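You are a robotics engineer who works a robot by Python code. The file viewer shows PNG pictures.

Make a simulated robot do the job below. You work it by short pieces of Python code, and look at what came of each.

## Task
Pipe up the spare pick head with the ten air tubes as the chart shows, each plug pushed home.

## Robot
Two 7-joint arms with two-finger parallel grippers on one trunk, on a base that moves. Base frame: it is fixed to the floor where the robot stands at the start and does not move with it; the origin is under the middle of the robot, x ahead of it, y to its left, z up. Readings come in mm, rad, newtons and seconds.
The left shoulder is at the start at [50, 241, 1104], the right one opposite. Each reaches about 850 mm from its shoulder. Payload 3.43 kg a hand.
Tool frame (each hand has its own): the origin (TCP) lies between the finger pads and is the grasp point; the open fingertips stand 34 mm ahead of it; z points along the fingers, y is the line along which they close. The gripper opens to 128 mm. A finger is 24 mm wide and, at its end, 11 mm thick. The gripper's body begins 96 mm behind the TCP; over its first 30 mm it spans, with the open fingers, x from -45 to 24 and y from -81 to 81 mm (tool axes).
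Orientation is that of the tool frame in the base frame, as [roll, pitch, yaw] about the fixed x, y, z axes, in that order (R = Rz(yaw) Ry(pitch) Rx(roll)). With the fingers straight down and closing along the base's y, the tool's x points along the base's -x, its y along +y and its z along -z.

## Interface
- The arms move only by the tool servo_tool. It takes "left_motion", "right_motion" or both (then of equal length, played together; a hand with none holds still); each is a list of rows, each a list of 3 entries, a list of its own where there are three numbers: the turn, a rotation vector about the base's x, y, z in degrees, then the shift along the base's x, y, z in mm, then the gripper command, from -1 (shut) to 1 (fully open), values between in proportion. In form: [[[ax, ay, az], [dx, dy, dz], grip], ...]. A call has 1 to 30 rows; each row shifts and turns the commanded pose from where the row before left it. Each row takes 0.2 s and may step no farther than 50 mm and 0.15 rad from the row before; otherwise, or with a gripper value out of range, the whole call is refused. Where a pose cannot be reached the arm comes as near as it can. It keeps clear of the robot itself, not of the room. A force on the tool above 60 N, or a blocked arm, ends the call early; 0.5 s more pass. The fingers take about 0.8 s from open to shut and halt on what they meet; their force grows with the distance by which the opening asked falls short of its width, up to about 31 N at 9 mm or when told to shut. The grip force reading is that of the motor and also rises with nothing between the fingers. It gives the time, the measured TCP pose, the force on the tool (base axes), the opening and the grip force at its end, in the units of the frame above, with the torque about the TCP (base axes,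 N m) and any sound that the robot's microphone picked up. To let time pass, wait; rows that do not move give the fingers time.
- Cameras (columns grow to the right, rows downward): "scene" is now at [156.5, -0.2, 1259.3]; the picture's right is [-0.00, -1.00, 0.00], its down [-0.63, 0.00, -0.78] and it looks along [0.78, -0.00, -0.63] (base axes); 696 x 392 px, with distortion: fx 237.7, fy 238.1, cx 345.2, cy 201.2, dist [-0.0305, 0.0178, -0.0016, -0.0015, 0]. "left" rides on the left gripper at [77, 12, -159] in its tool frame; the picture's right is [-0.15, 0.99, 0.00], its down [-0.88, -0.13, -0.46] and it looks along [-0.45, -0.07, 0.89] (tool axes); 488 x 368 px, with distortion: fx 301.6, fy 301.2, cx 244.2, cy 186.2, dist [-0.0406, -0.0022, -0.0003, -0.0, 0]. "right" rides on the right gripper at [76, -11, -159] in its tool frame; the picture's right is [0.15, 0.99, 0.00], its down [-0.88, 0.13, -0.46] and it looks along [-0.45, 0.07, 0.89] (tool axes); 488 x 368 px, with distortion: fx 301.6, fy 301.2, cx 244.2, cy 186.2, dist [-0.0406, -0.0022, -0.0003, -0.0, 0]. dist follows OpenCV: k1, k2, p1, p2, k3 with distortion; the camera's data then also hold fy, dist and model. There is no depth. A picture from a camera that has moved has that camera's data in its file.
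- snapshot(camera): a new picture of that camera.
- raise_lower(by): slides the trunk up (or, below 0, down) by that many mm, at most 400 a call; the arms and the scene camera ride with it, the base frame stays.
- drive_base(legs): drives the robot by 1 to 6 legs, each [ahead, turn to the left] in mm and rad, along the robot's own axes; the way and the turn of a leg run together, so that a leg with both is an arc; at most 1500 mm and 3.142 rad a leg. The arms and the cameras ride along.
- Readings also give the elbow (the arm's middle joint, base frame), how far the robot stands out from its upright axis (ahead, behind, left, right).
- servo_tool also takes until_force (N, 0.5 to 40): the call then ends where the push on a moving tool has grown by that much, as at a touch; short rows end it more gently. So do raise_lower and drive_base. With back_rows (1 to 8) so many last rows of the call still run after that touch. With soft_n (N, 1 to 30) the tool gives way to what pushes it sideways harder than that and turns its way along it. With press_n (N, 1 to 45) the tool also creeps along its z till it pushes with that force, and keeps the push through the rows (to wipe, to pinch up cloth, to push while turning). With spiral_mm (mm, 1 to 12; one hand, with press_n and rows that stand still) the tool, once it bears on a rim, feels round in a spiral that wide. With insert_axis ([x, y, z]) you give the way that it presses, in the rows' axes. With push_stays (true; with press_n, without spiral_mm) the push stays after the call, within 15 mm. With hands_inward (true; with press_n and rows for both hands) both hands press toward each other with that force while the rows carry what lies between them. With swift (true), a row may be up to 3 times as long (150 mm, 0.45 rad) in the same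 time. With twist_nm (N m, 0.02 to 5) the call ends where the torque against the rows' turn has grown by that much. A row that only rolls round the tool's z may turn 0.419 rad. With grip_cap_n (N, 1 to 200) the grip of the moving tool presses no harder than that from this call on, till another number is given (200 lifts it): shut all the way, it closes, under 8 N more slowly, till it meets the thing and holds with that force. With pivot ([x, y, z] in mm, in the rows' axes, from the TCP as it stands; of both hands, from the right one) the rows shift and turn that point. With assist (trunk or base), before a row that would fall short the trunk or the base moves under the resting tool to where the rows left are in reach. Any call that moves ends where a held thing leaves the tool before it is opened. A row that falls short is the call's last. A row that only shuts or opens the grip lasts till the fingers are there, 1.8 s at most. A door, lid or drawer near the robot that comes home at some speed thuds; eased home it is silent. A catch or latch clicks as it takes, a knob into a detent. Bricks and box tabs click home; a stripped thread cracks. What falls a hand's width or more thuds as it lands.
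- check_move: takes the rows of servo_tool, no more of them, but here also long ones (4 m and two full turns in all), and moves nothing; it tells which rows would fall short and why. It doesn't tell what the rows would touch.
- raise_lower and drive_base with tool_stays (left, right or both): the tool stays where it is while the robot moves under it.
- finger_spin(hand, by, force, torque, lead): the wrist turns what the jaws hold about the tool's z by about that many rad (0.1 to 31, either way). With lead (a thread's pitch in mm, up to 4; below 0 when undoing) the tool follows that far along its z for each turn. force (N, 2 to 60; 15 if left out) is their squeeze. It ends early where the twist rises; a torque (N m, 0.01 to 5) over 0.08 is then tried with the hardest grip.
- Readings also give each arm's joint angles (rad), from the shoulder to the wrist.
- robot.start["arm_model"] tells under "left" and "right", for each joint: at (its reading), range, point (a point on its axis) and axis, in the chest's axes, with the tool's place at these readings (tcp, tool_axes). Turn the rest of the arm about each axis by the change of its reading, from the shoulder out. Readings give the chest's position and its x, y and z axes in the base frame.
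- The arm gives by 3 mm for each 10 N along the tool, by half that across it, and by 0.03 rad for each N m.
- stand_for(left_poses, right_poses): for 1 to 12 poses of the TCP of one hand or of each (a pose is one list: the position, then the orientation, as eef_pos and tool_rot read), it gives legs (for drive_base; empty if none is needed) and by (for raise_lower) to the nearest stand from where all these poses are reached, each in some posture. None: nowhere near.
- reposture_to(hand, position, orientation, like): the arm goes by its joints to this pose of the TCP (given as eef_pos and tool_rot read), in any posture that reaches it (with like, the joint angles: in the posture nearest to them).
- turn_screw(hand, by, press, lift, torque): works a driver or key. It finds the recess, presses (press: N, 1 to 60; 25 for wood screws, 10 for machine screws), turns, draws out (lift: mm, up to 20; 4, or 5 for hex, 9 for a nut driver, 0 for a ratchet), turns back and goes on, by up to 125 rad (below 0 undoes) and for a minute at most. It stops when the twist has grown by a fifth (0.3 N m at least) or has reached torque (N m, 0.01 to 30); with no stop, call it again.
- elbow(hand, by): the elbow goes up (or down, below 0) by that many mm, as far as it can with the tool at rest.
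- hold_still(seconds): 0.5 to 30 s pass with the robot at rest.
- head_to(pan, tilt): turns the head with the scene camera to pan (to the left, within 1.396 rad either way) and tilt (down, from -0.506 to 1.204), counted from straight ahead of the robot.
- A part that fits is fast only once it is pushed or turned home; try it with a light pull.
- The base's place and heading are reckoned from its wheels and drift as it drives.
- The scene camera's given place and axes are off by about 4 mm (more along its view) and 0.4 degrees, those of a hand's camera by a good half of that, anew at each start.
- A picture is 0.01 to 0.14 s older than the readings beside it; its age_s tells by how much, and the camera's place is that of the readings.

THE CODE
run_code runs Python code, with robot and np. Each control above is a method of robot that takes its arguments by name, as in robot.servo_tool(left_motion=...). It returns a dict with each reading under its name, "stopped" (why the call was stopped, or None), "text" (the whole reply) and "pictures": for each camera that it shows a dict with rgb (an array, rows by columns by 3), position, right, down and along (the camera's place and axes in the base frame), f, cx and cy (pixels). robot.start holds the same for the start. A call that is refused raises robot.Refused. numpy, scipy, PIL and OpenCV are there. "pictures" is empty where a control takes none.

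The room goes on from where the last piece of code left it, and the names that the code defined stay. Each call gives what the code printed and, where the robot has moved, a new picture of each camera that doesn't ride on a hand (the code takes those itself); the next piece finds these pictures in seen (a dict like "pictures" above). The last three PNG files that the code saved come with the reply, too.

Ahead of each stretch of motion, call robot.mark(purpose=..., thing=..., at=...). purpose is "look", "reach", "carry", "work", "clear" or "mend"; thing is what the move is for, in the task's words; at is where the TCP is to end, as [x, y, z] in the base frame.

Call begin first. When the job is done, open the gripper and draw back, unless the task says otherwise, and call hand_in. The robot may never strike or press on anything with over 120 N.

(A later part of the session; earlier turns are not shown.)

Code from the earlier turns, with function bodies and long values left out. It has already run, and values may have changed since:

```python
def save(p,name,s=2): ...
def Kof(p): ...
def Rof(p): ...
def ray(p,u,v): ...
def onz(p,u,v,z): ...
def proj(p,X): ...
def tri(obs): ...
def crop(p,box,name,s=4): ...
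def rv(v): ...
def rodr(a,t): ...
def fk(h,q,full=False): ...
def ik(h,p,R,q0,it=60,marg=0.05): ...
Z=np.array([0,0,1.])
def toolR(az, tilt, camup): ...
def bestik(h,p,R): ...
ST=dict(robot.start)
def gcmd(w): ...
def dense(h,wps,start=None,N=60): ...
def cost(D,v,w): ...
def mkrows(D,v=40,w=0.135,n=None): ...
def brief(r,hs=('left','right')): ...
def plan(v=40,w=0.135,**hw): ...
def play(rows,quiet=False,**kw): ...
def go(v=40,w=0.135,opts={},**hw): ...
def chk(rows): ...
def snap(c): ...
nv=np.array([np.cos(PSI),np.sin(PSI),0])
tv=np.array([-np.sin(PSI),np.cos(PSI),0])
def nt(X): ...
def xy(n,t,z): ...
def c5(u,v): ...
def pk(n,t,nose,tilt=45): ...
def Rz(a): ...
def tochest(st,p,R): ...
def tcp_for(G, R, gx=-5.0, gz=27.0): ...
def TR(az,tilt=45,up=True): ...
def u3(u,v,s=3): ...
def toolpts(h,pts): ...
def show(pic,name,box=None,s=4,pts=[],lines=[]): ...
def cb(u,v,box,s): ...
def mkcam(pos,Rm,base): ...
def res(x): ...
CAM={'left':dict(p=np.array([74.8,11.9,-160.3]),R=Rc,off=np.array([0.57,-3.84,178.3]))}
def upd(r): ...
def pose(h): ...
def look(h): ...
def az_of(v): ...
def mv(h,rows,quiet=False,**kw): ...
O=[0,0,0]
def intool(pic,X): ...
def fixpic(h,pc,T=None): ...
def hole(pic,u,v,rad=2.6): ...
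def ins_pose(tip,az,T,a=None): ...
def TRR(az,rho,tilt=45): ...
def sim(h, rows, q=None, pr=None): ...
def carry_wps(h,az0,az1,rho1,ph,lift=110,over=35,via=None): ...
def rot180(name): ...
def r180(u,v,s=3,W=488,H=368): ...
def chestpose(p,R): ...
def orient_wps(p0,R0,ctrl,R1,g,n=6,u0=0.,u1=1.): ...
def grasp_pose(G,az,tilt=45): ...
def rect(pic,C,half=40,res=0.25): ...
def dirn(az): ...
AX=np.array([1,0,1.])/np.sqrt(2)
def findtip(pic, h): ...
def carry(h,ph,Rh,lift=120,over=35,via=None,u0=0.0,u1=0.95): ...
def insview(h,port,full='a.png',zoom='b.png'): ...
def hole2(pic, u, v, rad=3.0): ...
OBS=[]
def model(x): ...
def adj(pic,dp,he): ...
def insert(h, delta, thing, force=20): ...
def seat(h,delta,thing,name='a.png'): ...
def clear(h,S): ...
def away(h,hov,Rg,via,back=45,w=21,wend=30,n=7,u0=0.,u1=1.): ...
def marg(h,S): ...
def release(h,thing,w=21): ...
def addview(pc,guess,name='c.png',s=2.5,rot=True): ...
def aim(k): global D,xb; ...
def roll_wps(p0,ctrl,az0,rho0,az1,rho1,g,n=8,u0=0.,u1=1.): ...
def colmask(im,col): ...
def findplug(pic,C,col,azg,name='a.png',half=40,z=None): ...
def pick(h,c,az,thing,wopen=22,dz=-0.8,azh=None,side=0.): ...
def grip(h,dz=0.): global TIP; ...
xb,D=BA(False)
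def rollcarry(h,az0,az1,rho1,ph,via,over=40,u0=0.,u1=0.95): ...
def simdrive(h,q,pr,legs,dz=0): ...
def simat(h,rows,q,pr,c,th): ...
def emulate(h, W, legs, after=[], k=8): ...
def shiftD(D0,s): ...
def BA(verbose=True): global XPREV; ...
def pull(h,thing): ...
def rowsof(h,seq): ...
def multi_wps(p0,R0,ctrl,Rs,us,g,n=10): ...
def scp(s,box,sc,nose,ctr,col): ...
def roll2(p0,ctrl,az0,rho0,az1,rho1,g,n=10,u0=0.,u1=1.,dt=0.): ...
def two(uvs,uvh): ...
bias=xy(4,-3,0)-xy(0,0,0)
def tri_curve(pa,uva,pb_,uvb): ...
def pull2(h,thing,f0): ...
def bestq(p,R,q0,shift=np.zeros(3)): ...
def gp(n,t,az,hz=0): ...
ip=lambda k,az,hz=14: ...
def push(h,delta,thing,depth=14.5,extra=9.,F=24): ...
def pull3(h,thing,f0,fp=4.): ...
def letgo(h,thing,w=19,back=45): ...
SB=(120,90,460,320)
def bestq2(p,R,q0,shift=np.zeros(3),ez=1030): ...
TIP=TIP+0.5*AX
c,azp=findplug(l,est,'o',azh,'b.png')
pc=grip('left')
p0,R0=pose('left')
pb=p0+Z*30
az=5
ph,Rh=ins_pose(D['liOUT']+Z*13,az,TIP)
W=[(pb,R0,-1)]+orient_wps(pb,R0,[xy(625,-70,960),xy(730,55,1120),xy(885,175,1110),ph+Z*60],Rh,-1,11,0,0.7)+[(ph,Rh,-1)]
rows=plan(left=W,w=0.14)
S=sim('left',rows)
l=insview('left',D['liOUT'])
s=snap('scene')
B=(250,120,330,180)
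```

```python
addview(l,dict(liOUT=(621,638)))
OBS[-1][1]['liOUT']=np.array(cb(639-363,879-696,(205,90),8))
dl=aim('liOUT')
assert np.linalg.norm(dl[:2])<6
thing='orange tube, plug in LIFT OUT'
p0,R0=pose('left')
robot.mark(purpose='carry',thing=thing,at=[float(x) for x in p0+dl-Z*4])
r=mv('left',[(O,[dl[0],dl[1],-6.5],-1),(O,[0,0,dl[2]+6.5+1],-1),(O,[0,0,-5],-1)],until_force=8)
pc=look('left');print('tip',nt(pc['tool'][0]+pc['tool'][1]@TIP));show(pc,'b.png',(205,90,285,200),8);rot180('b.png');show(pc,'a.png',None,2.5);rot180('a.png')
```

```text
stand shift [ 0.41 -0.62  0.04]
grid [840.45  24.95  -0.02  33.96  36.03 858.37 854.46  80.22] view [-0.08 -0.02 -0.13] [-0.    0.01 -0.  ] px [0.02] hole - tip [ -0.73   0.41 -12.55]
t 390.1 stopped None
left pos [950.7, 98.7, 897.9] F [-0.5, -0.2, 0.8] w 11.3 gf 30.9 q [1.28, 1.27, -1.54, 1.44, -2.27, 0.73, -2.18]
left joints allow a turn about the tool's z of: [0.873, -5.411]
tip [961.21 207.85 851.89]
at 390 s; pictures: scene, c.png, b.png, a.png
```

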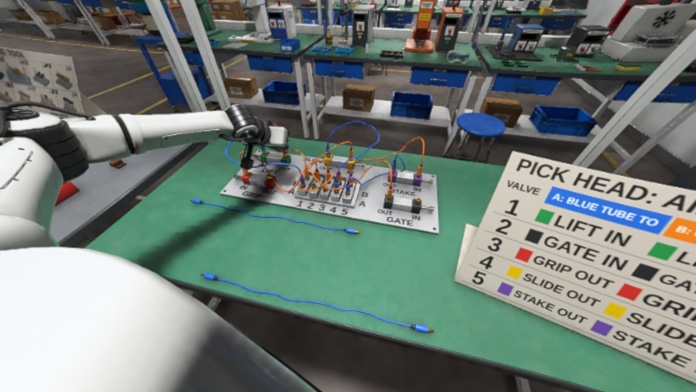

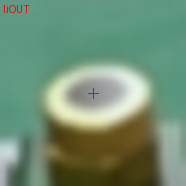

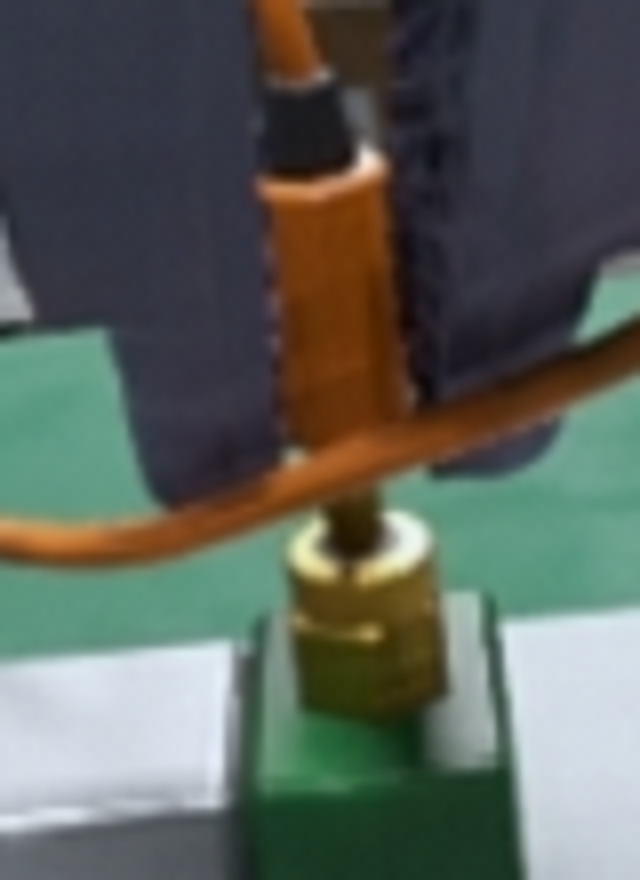

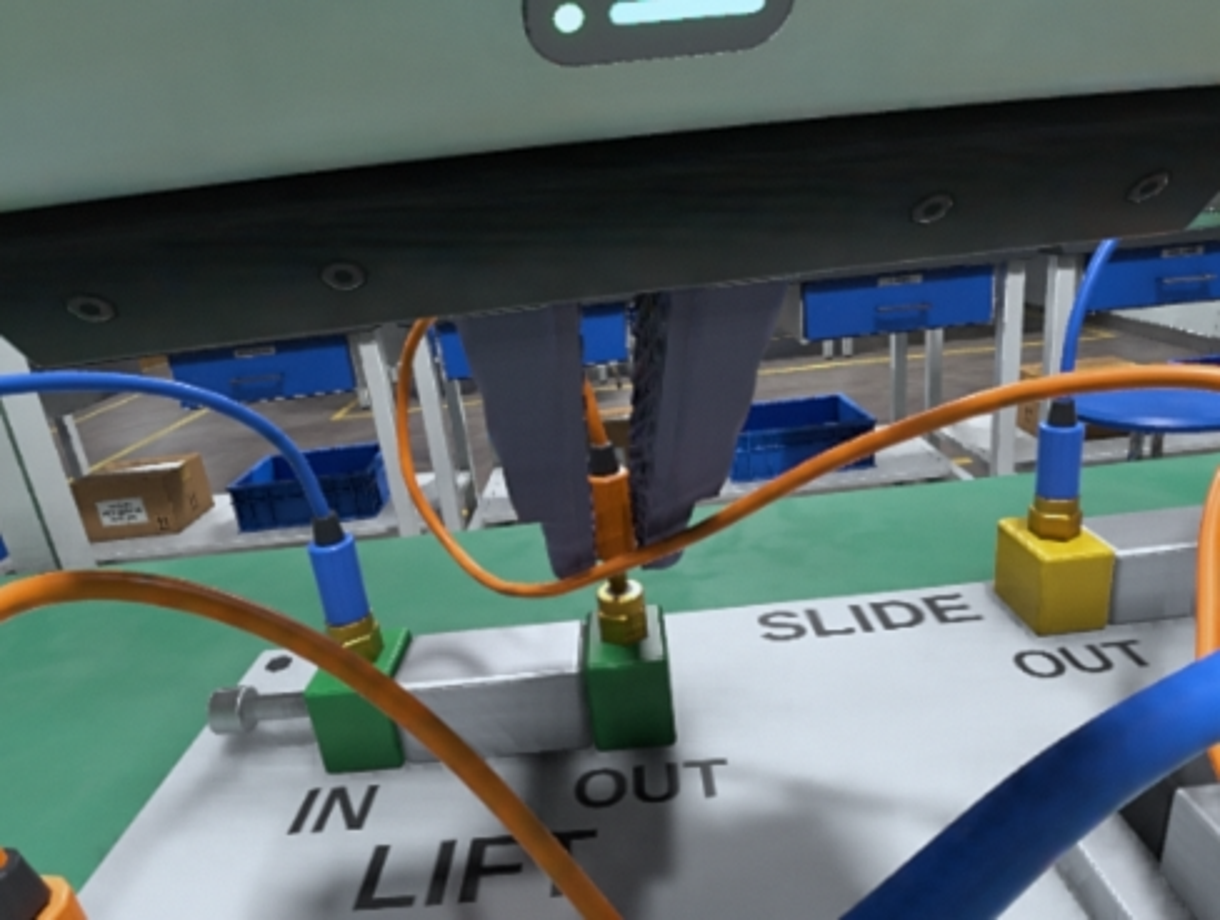

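```python
p0,R0=pose('left')
robot.mark(purpose='work',thing='push home: '+thing,at=[float(x) for x in p0-Z*13])
r=mv('left',[(O,[0,0,-4.2],-1)]*5,until_force=22)
pc=look('left');print('tip',nt(pc['tool'][0]+pc['tool'][1]@TIP));show(pc,'a.png',(205,90,285,200),7);rot180('a.png')
if 'snap' in r['text']: r,pc=pull3('left',thing,r['left_contact_force'][2])
```

```text
t 391.5 stopped None
left pos [950.6, 99.0, 884.1] F [-0.2, 1.0, 9.8] w 11.3 gf 31.1 q [1.24, 1.26, -1.55, 1.43, -2.33, 0.69, -2.13]
left joints allow a turn about the tool's z of: [0.873, -6.109] | heard: snap
tip [962.37 208.24 838.88]
pull F [6.2, -0.6, -1.5] rose 0.5 None [] tip [962.59 208.33 839.06]
at 393 s; pictures: scene, a.png, b.png
```

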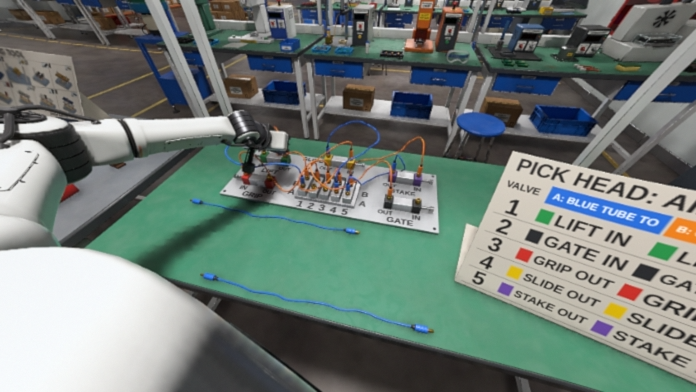

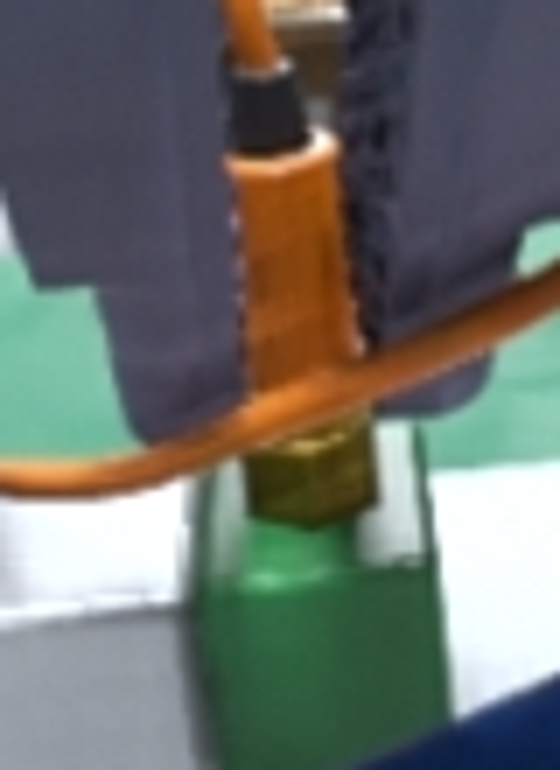

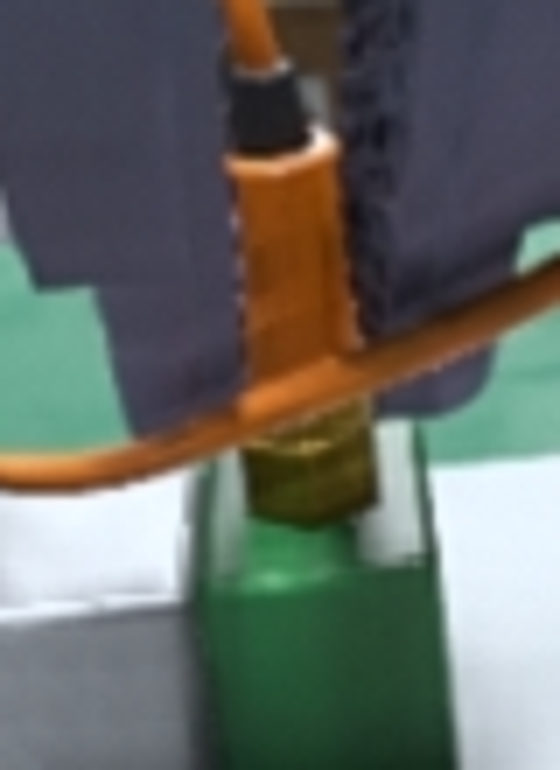

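```python
r=mv('left',[(O,[0.8,0,1.6],-1),(O,O,-1),(O,O,-1)])
pc=look('left');print('tip',nt(pc['tool'][0]+pc['tool'][1]@TIP));show(pc,'b.png',(205,90,285,200),7);rot180('b.png')
s=snap('scene'); show(s,'c.png',SB,4)
scp(s,SB,4,(960,571),(923,565),(897,560)); scp(s,SB,4,(280,441),(305,445),(333,450)); scp(s,SB,4,(323,738),(360,746),(395,753))
```

```text
t 393.2 stopped None
left pos [951.4, 99.4, 884.6] F [4.7, -0.6, -3.8] w 11.3 gf 31.6 q [1.25, 1.26, -1.55, 1.43, -2.29, 0.7, -2.16]
left joints allow a turn about the tool's z of: [0.873, -5.411]
tip [961.8  208.33 838.79]
plug [719.  -74.2 806. ] az -89.7 len 43.2
plug [725.6 406.7 806. ] az 90.8 len 45.8
plug [518.2 217.6 806. ] az 91.5 len 46.6
at 393 s; pictures: scene, b.png, c.png
```

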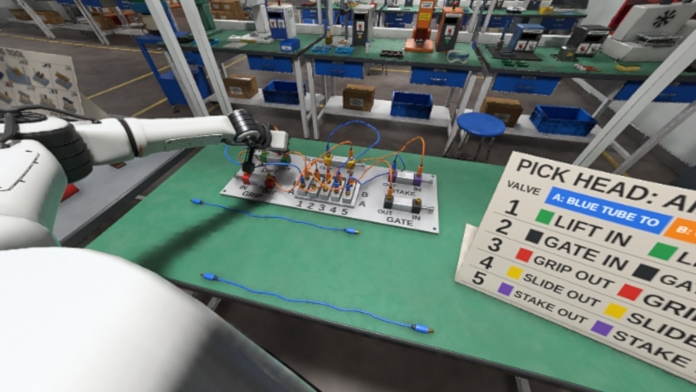

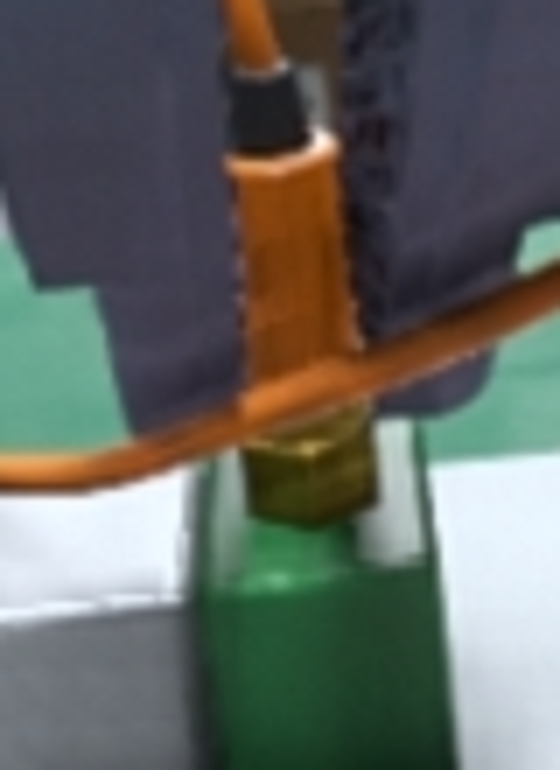

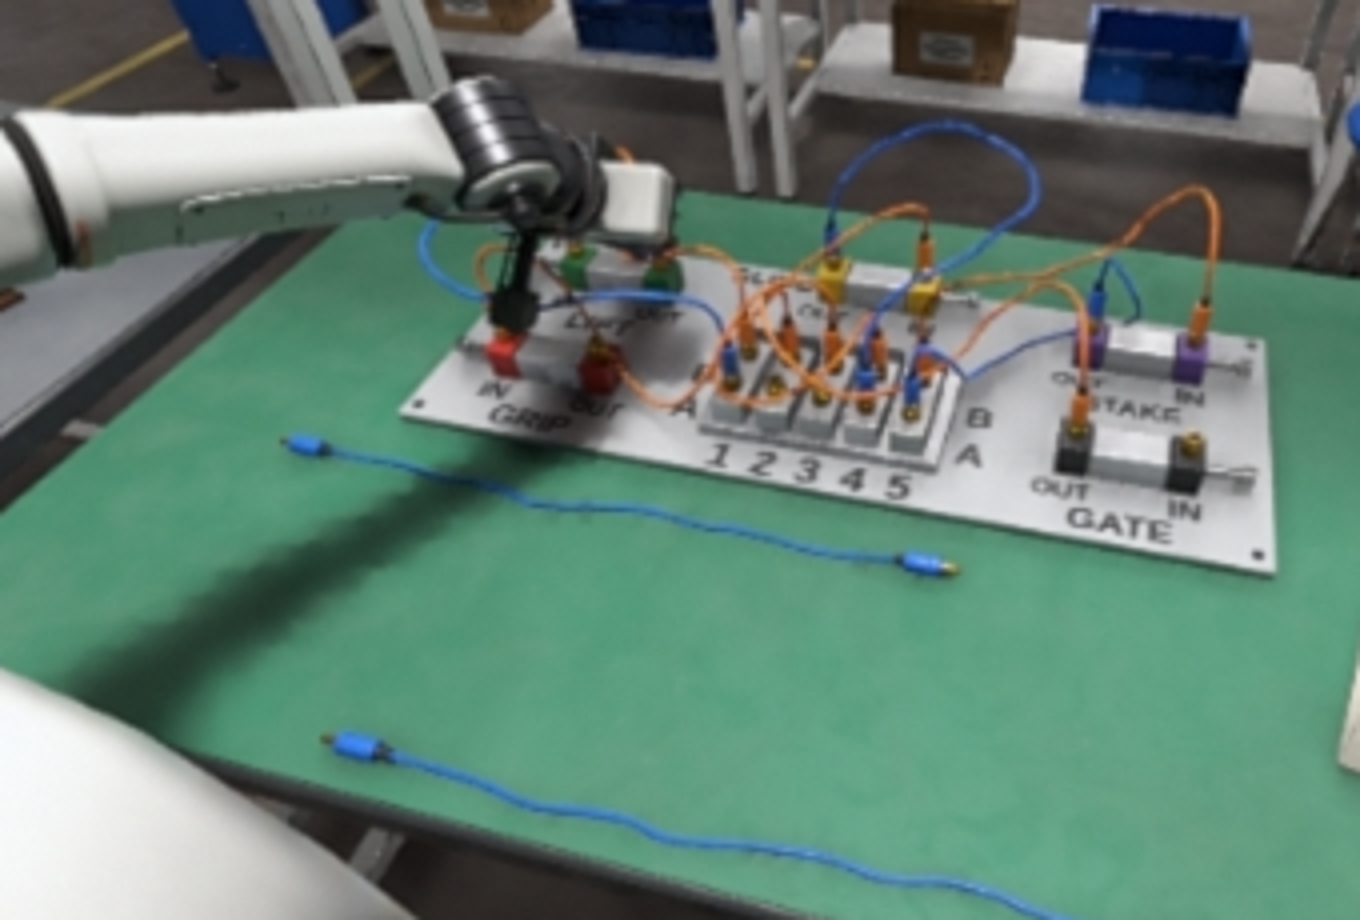

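```python
est=xy(720,-75,806)
p0,R0=pose('left');pb=p0-R0[:,2]*65
azh=-90;pg,Rg=grasp_pose(est,azh);hov=pg+Z*75
W=[(pb,R0,gcmd(19))]+roll2(pb,[xy(830,170,1005),xy(735,50,995),hov],5,180,azh,0,gcmd(48),10,0.1,0.95,0)
W=[(w[0],w[1],gcmd(19) if i<3 else gcmd(48)) for i,w in enumerate(W)]
rows=plan(left=W,w=0.14); S=sim('left',rows); print(len(rows['left']),marg('left',S),clear('left',S),S[:,7].max().round(1),S[-1].round(2))
assert 'every row' in chk(rowsof('left',W+[(pg,Rg,0)]))['text']
letgo('left','orange tube at LIFT OUT')
rows=plan(left=W,w=0.14); assert 'every row' in chk(rows)['text']
robot.mark(purpose='reach',thing='blue tube (valve 2 A), first plug',at=[float(x) for x in hov])
r=play(rows)
l=look('left'); c,azp=findplug(l,est,'b',azh,'d.png'); show(l,'b.png',None,2.5)
s=snap('scene'); show(s,'c.png',(210,105,440,255),6)
```

```text
21 0.43 366 0.0 [   1.31    1.26   -1.57    1.75   -1.      0.83   -1.08    0.    510.18  310.84 1145.37]
12 rows: every row is in reach
21 rows: every row is in reach
t 398.9 stopped None
left pos [709.7, -139.8, 906.7] F [0.3, -0.6, -0.3] w 48.5 gf 0.1 q [1.33, 1.25, -1.59, 1.74, -1.0, 0.84, -1.08]
left joints allow a turn about the tool's z of: [1.92, -4.363]
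plug [722.26 -76.13 806.  ] az -89.7 (collar -90.5) size 26.0 x 14.1
at 399 s; pictures: scene, d.png, b.png, c.png
```

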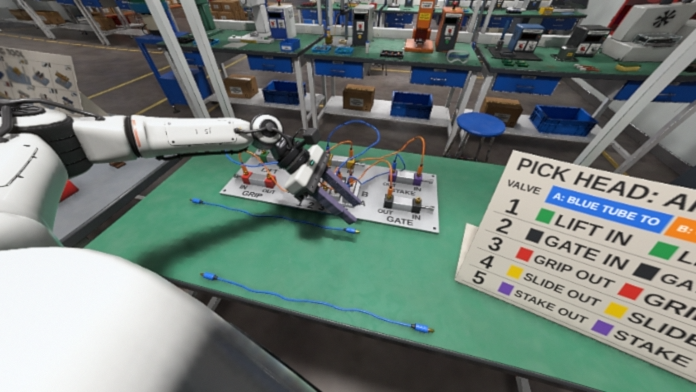

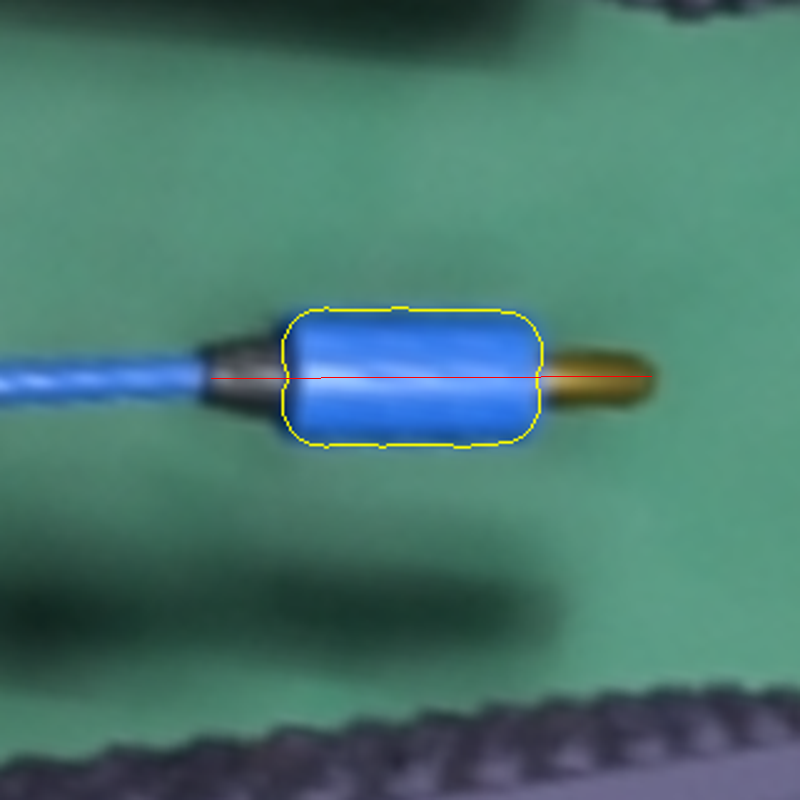

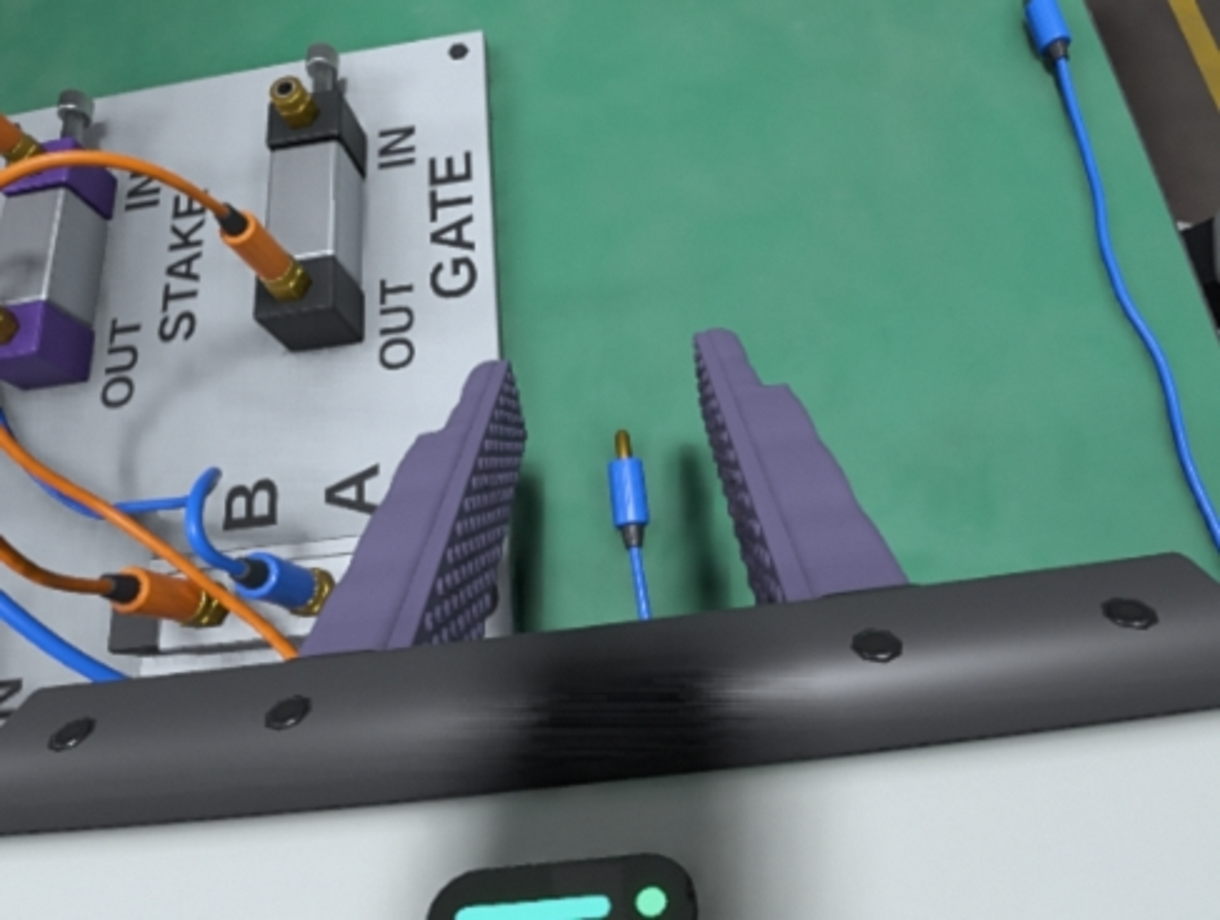

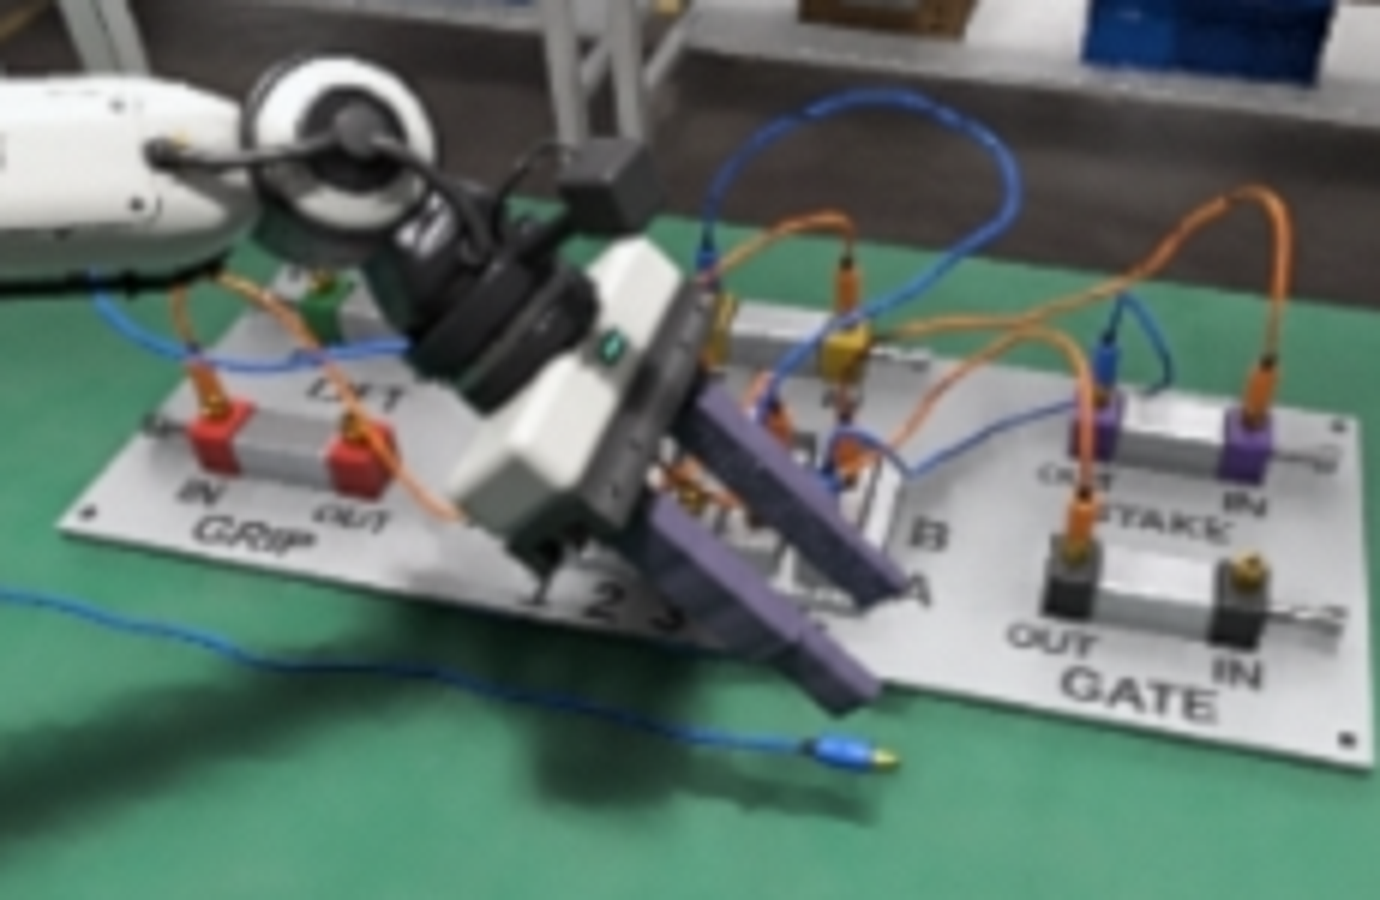

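```python
pc=pick('left',c,-90,'blue tube (valve 2 A), first plug',dz=-0.6)
pc=grip('left'); print(TIP)
assert 10.5<ST['left_opening']<12.5 if 'left_opening' in ST else True
ph,Rh=ins_pose(D['A2']+Z*13,0,TIP)
pm=ph-nv*55+Z*32
p0,R0=pose('left');pb=p0+Z*30
W=[(pb,R0,-1)]+roll_wps(pb,[xy(712,-35,915),xy(712,25,950),pm],-90,0,0,180,-1,9,0,0.95)
for w in W: print(nt(w[0]).round(),nt(w[0]+w[1]@TIP).round(),nt(w[0]+w[1]@CAM['left']['p']).round())
rows=plan(left=W,w=0.14); S=sim('left',rows); print(len(rows['left']),marg('left',S),clear('left',S),S[:,7].max().round(1)); print(S[::4].round(2),S[-1].round(2))
chk(rows); chk(rowsof('left',W+[(ph,Rh,0),(ph-Z*36,Rh,0)])); show(pc,'b.png',None,2)
```

```text
t 400.4 stopped None
left pos [709.7, -136.9, 832.6] F [0.8, 0.4, 0.2] w 22.5 gf 0.0 q [1.16, 1.19, -1.6, 1.64, -0.94, 0.72, -1.26]
left joints allow a turn about the tool's z of: [1.745, -4.712]
tcp [721.04 -57.18 832.98] aim [722.26 -56.57 832.2 ]
t 401.2 stopped None
left pos [710.4, -135.8, 834.6] F [-0.1, 0.9, 1.9] w 11.1 gf 30.6 q [1.16, 1.19, -1.6, 1.64, -0.94, 0.72, -1.25]
left joints allow a turn about the tool's z of: [1.745, -4.712]
tcp [721.01 -56.63 834.02]
tip in tool [11.28 -0.11 49.18] along 27.2
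[11.85  0.15 49.75]
[721. -57. 864.] [ 721. -100.  837.] [ 709.    5. 1030.]
[717. -52. 884.] [720. -95. 856.] [ 667.    7. 1043.]
[714. -44. 901.] [721. -86. 872.] [ 630.    9. 1048.]
[712. -35. 915.] [723. -73. 884.] [ 600.   10. 1045.]
[711. -21. 928.] [726. -56. 894.] [ 577.   15. 1039.]
[711.  -3. 940.] [730. -32. 903.] [ 561.   24. 1032.]
[711.  15. 948.] [734.  -7. 908.] [ 552.   36. 1024.]
[714.  30. 950.] [739.  16. 908.] [ 549.   47. 1014.]
[725.  45. 949.] [751.  40. 906.] [ 559.   58. 1009.]
[742.  58. 947.] [768.  59. 903.] [ 575.   70. 1007.]
19 0.08 365 0.0
[[   1.21    1.22   -1.59    1.68   -0.96    0.75   -1.2     0.    514.89  303.63 1126.58]
 [   1.29    1.39   -1.62    1.99   -1.39    0.56   -1.19    0.    476.54  335.58 1150.55]
 [   1.33    1.5    -1.62    2.23   -2.04    0.6    -1.03    0.    448.35  351.97 1161.58]
 [   1.36    1.55   -1.6     2.39   -2.38    0.86   -1.18    0.    435.33  358.13 1166.19]
 [   1.38    1.46   -1.61    2.42   -2.53    1.2    -1.5     0.    461.29  345.2  1160.85]] [   1.39    1.41   -1.62    2.36   -2.54    1.27   -1.67    0.    473.57  337.97 1158.87]
19 rows: every row is in reach
12 rows: every row is in reach
at 401 s; pictures: scene, b.png
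```

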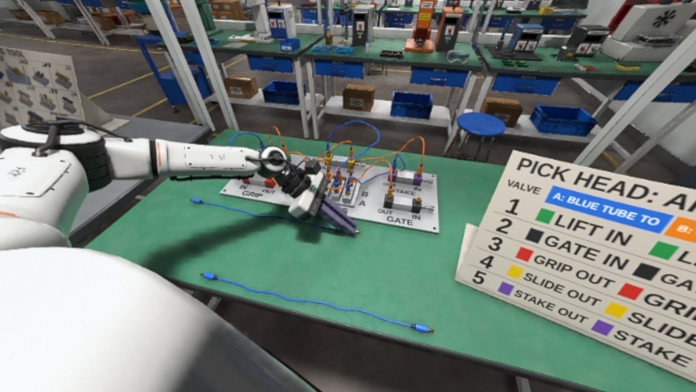

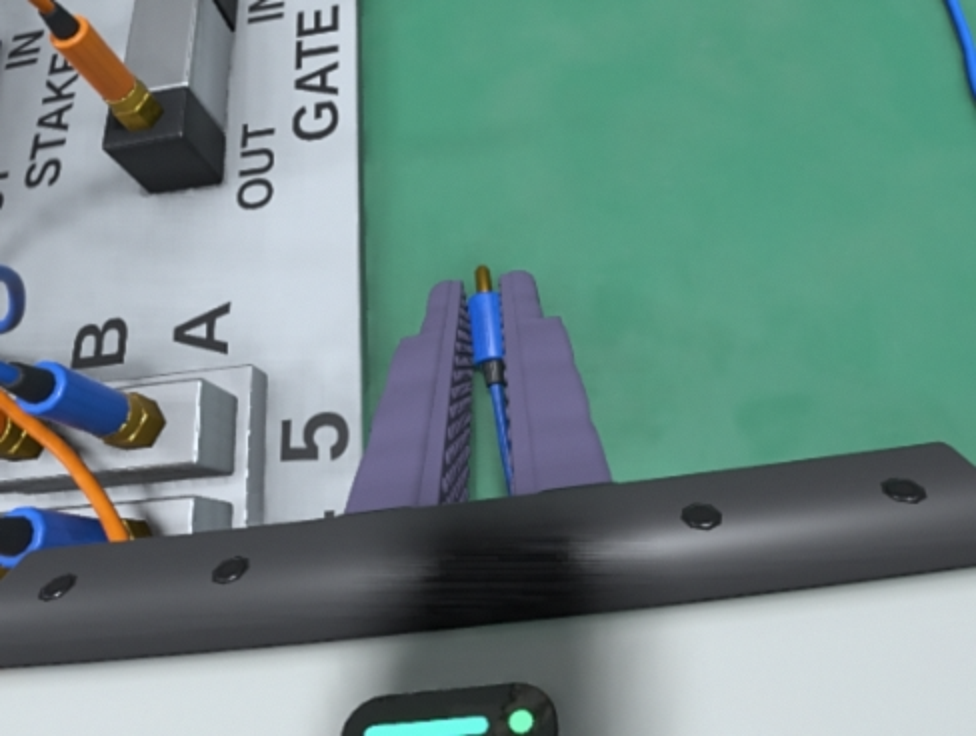

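```python
robot.mark(purpose='carry',thing='blue tube, plug to valve 2 port A',at=[float(x) for x in ph])
play(rows)
l=insview('left',D['A2'])
s=snap('scene'); show(s,'c.png',(270,140,380,220),12)
```

```text
t 405.4 stopped None
left pos [742.4, -26.6, 945.4] F [0.5, 0.2, -0.9] w 11.5 gf 31.1 q [1.38, 1.4, -1.62, 2.36, -2.56, 1.28, -1.66]
left joints allow a turn about the tool's z of: [1.396, -4.712]
dis [2.09 1.31 1.62] tip [768.7   57.56 902.79] port [823.42  58.58 858.37]
at 406 s; pictures: scene, a.png, b.png, c.png
```

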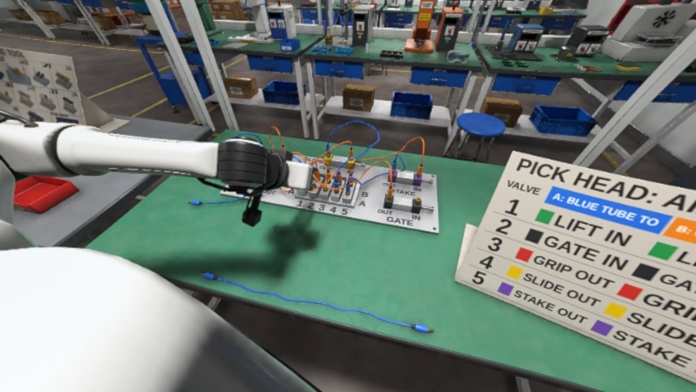

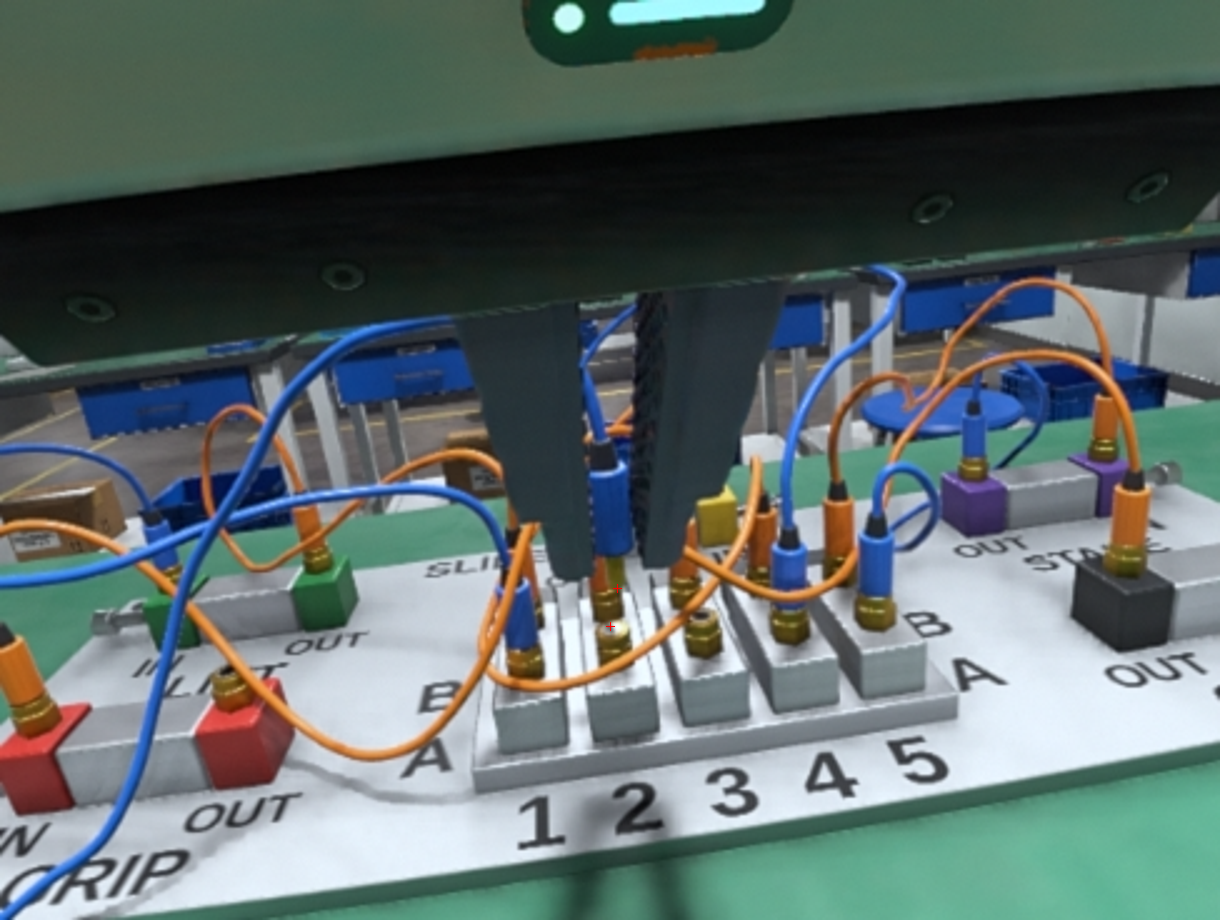

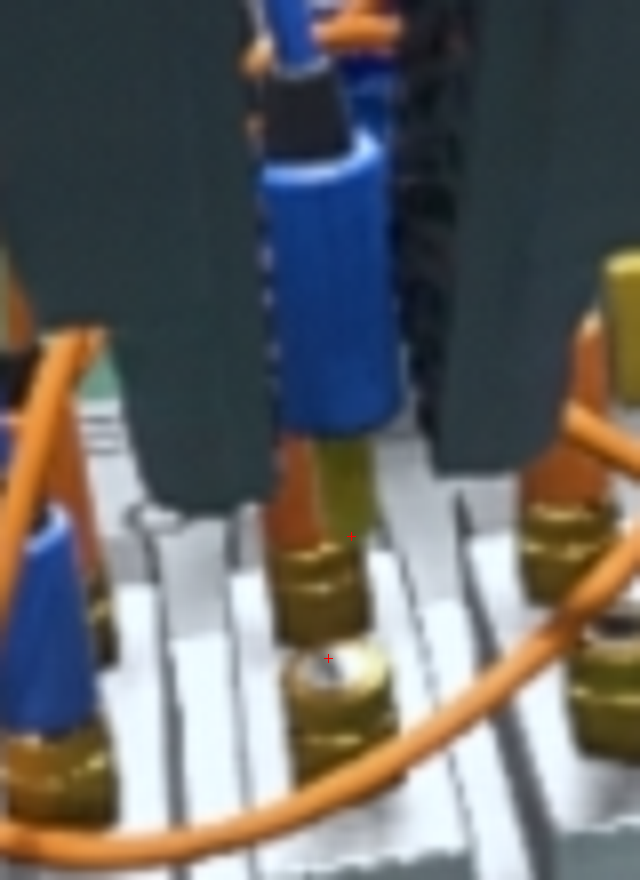

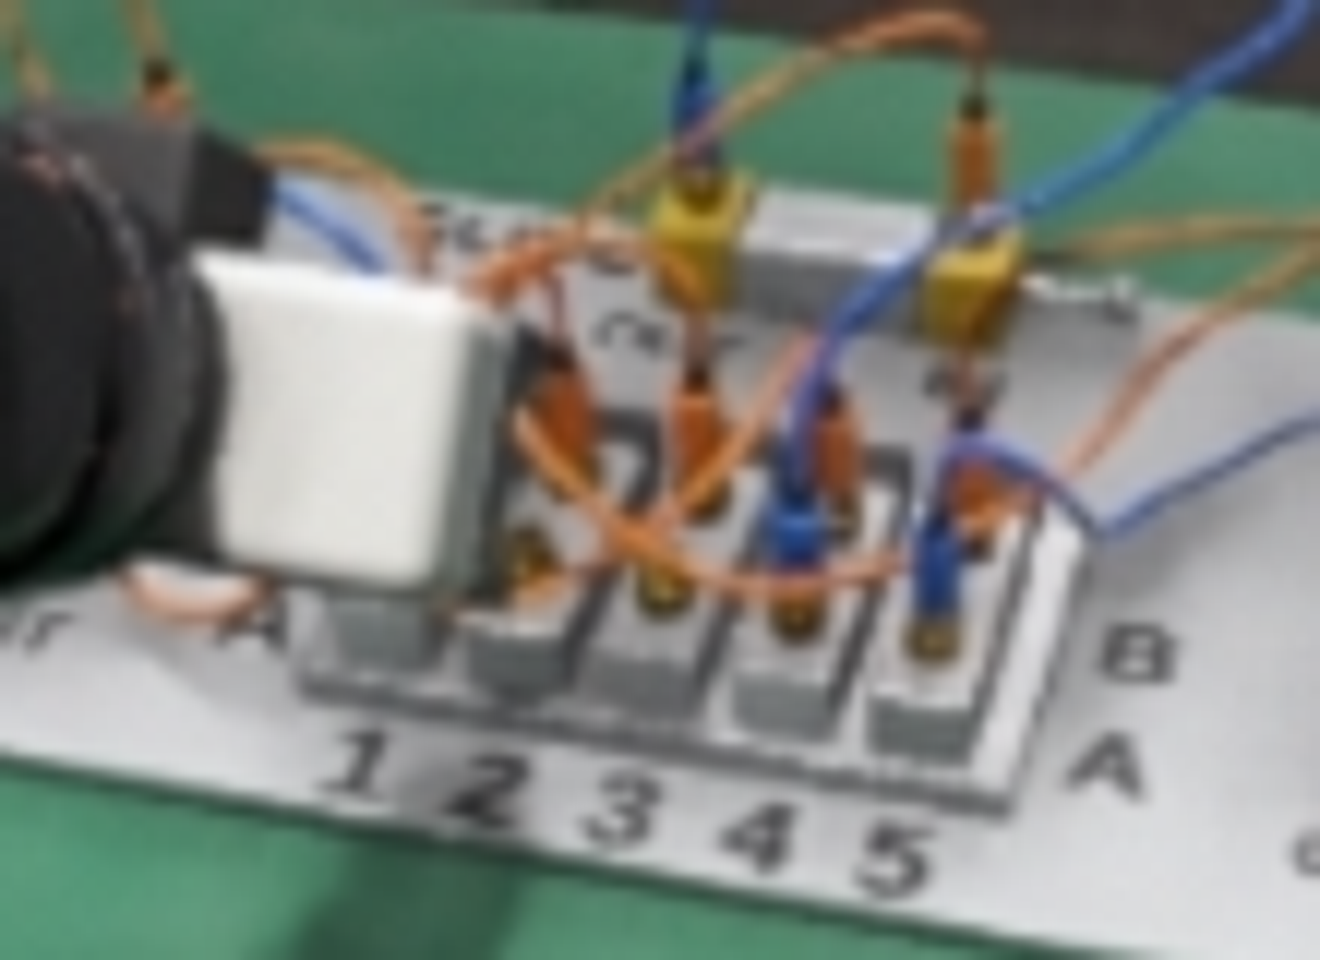

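```python
B=(270,140,380,220)
s2=dict(s); s2['position']=np.array(s['position'])+bias
print('B2 tube');tri_curve(l,[r180(*a,2.5) for a in [(688,550),(715,568),(745,585),(780,597),(815,592),(845,572)]],s2,[cb(*a,B,12) for a in [(500,385),(520,415),(560,470),(610,520),(660,555),(720,578),(790,585),(850,577),(895,562),(940,545)]])
print('B4 leg');tri_curve(l,[r180(*a,2.5) for a in [(756,470),(750,520),(730,565),(700,605),(660,640),(615,665),(570,682)]],s2,[cb(*a,B,12) for a in [(810,340),(770,400),(730,455),(680,505),(620,548),(560,580),(500,600),(450,607)]])
# upper part of the B2 tube: scene rays sampled in height
for uv in [(520,415),(560,470)]:
    print(uv,[nt(onz(s2,*cb(*uv,B,12),z)).round().tolist() for z in (890,900,910,920,930)])
```

```text
B2 tube
[([795.0, 31.0, 898.0], np.float64(0.2))]
[([794.0, 23.0, 891.0], np.float64(0.1))]
[([796.0, 13.0, 882.0], np.float64(0.2))]
[([806.0, -2.0, 869.0], np.float64(0.0)), ([889.0, -29.0, 817.0], np.float64(6.0))]
[([821.0, -20.0, 860.0], np.float64(0.0)), ([837.0, -26.0, 851.0], np.float64(0.0))]
[([806.0, -26.0, 876.0], np.float64(0.0)), ([812.0, -28.0, 872.0], np.float64(0.0))]
B4 leg
[([838.0, -4.0, 906.0], np.float64(0.1))]
[([815.0, 5.0, 896.0], np.float64(0.1)), ([713.0, 31.0, 941.0], np.float64(3.8))]
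[([794.0, 18.0, 891.0], np.float64(0.0)), ([727.0, 34.0, 926.0], np.float64(0.0))]
[([777.0, 33.0, 888.0], np.float64(0.6))]
[([803.0, 43.0, 862.0], np.float64(1.5))]
[([873.0, 56.0, 808.0], np.float64(0.0)), ([797.0, 60.0, 858.0], np.float64(0.0))]
[([1034.0, 82.0, 693.0], np.float64(0.1)), ([808.0, 75.0, 846.0], np.float64(3.0))]
(520, 415) [[829.0, 59.0, 890.0], [817.0, 54.0, 900.0], [806.0, 49.0, 910.0], [794.0, 45.0, 920.0], [783.0, 40.0, 930.0]]
(560, 470) [[812.0, 44.0, 890.0], [800.0, 39.0, 900.0], [789.0, 35.0, 910.0], [778.0, 30.0, 920.0], [767.0, 26.0, 930.0]]
at 406 s; pictures: none, as the robot has not moved
```

```python
TIP=TIP+0.5*AX
ph,Rh=ins_pose(D['A2']+Z*10,0,TIP)
W=[(ph-nv*48+Z*12,Rh,-1),(ph-nv*30+Z*3,Rh,-1),(ph,Rh,-1)]
rows=plan(left=W,v=22); assert 'every row' in chk(rows)['text']
play(rows)
l=insview('left',D['A2'])
```

```text
5 rows: every row is in reach
t 407.7 stopped None
left pos [797.5, -30.2, 913.7] F [-0.8, 0.3, 0.1] w 11.5 gf 31.2 q [1.33, 1.31, -1.63, 2.12, -2.58, 1.14, -1.71]
left joints allow a turn about the tool's z of: [1.396, -4.887]
dis [2.78 0.94 0.6 ] tip [823.87  59.81 869.86] port [823.42  58.58 858.37]
at 408 s; pictures: scene, a.png, b.png
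```

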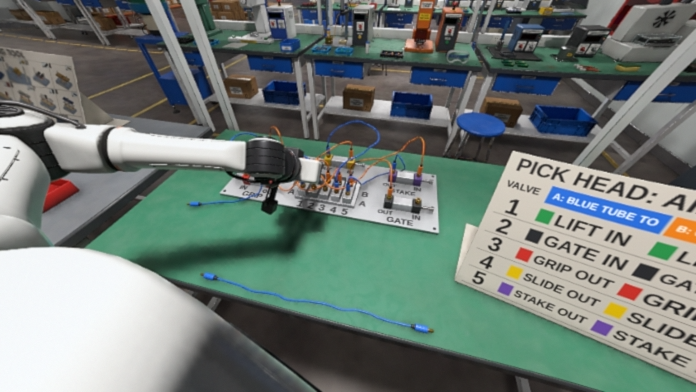

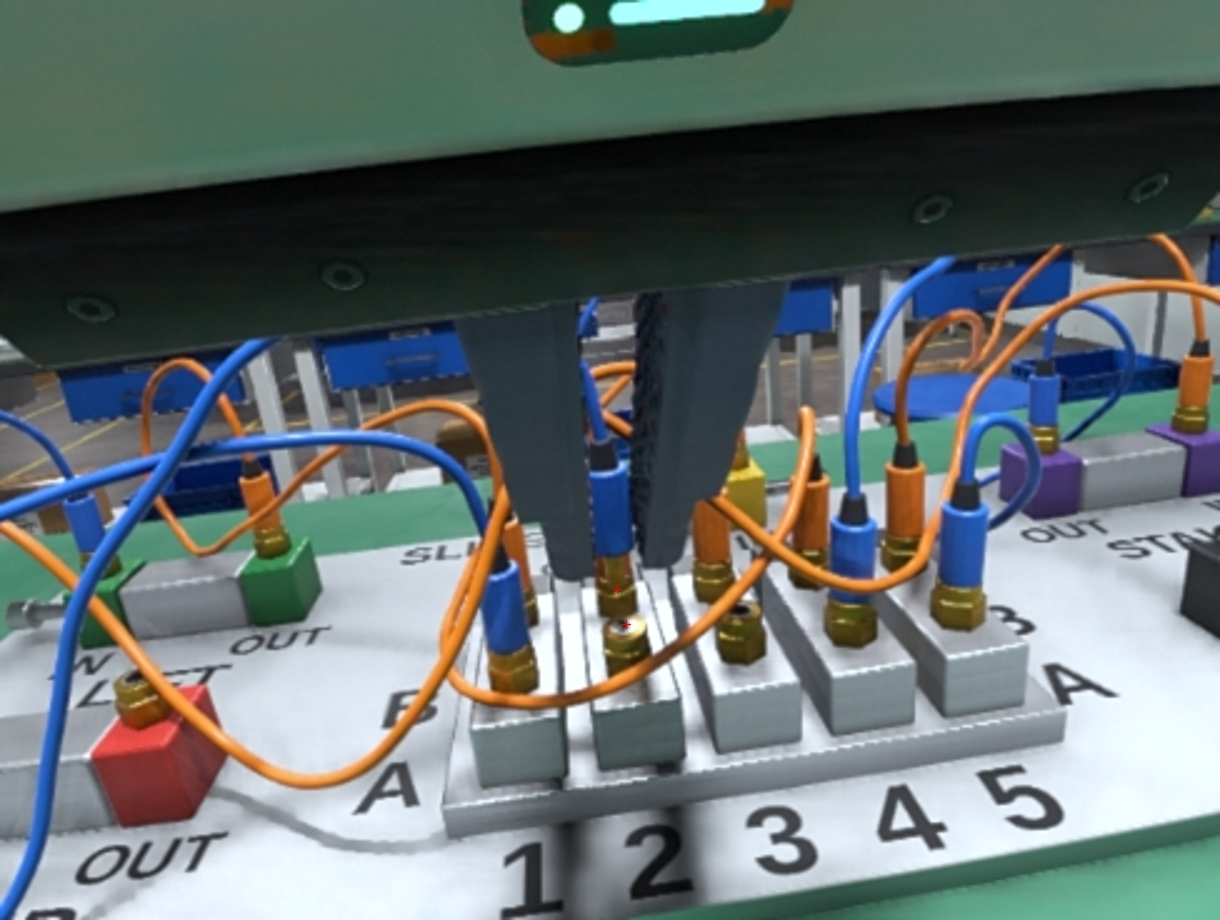

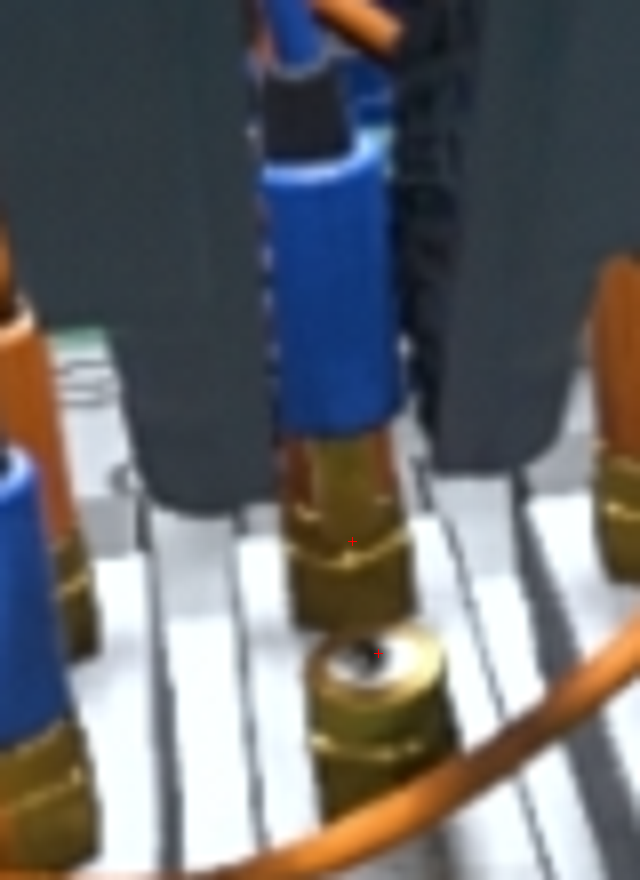

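```python
addview(l,dict(A3=(739,610)))
OBS[-1][1]['A2']=np.array(cb(639-376,879-661,(205,90),8))
dl=aim('A2'); dl=dl-0.3*tv
assert np.linalg.norm(dl[:2])<6
thing='blue tube, plug in valve 2 port A'
r,pc=push('left',dl,thing)
if 'snap' in r['text']: r,pc=pull3('left',thing,r['left_contact_force'][2])
```

```text
stand shift [ 0.41 -0.61  0.04]
grid [840.45  24.95  -0.02  33.96  36.02 858.38 854.47  80.21] view [-0.09 -0.03 -0.24] [ 0.01  0.01 -0.  ] px [0.05 0.06] hole - tip [ -0.36  -1.15 -11.24]
t 409.7 stopped None
left pos [796.1, -30.9, 888.0] F [-5.0, 2.5, 15.5] w 11.5 gf 31.1 q [1.33, 1.28, -1.73, 2.1, -2.68, 1.1, -1.61]
left joints allow a turn about the tool's z of: [1.571, -5.411] | heard: snap
tip [823.62  58.69 844.34] tilt [-0.1  -1.26  0.18]
pull F [-2.4, 2.4, -5.5] rose 0.6 None [] tip [823.07  58.61 844.06]
at 411 s; pictures: scene, c.png, a.png, b.png
```

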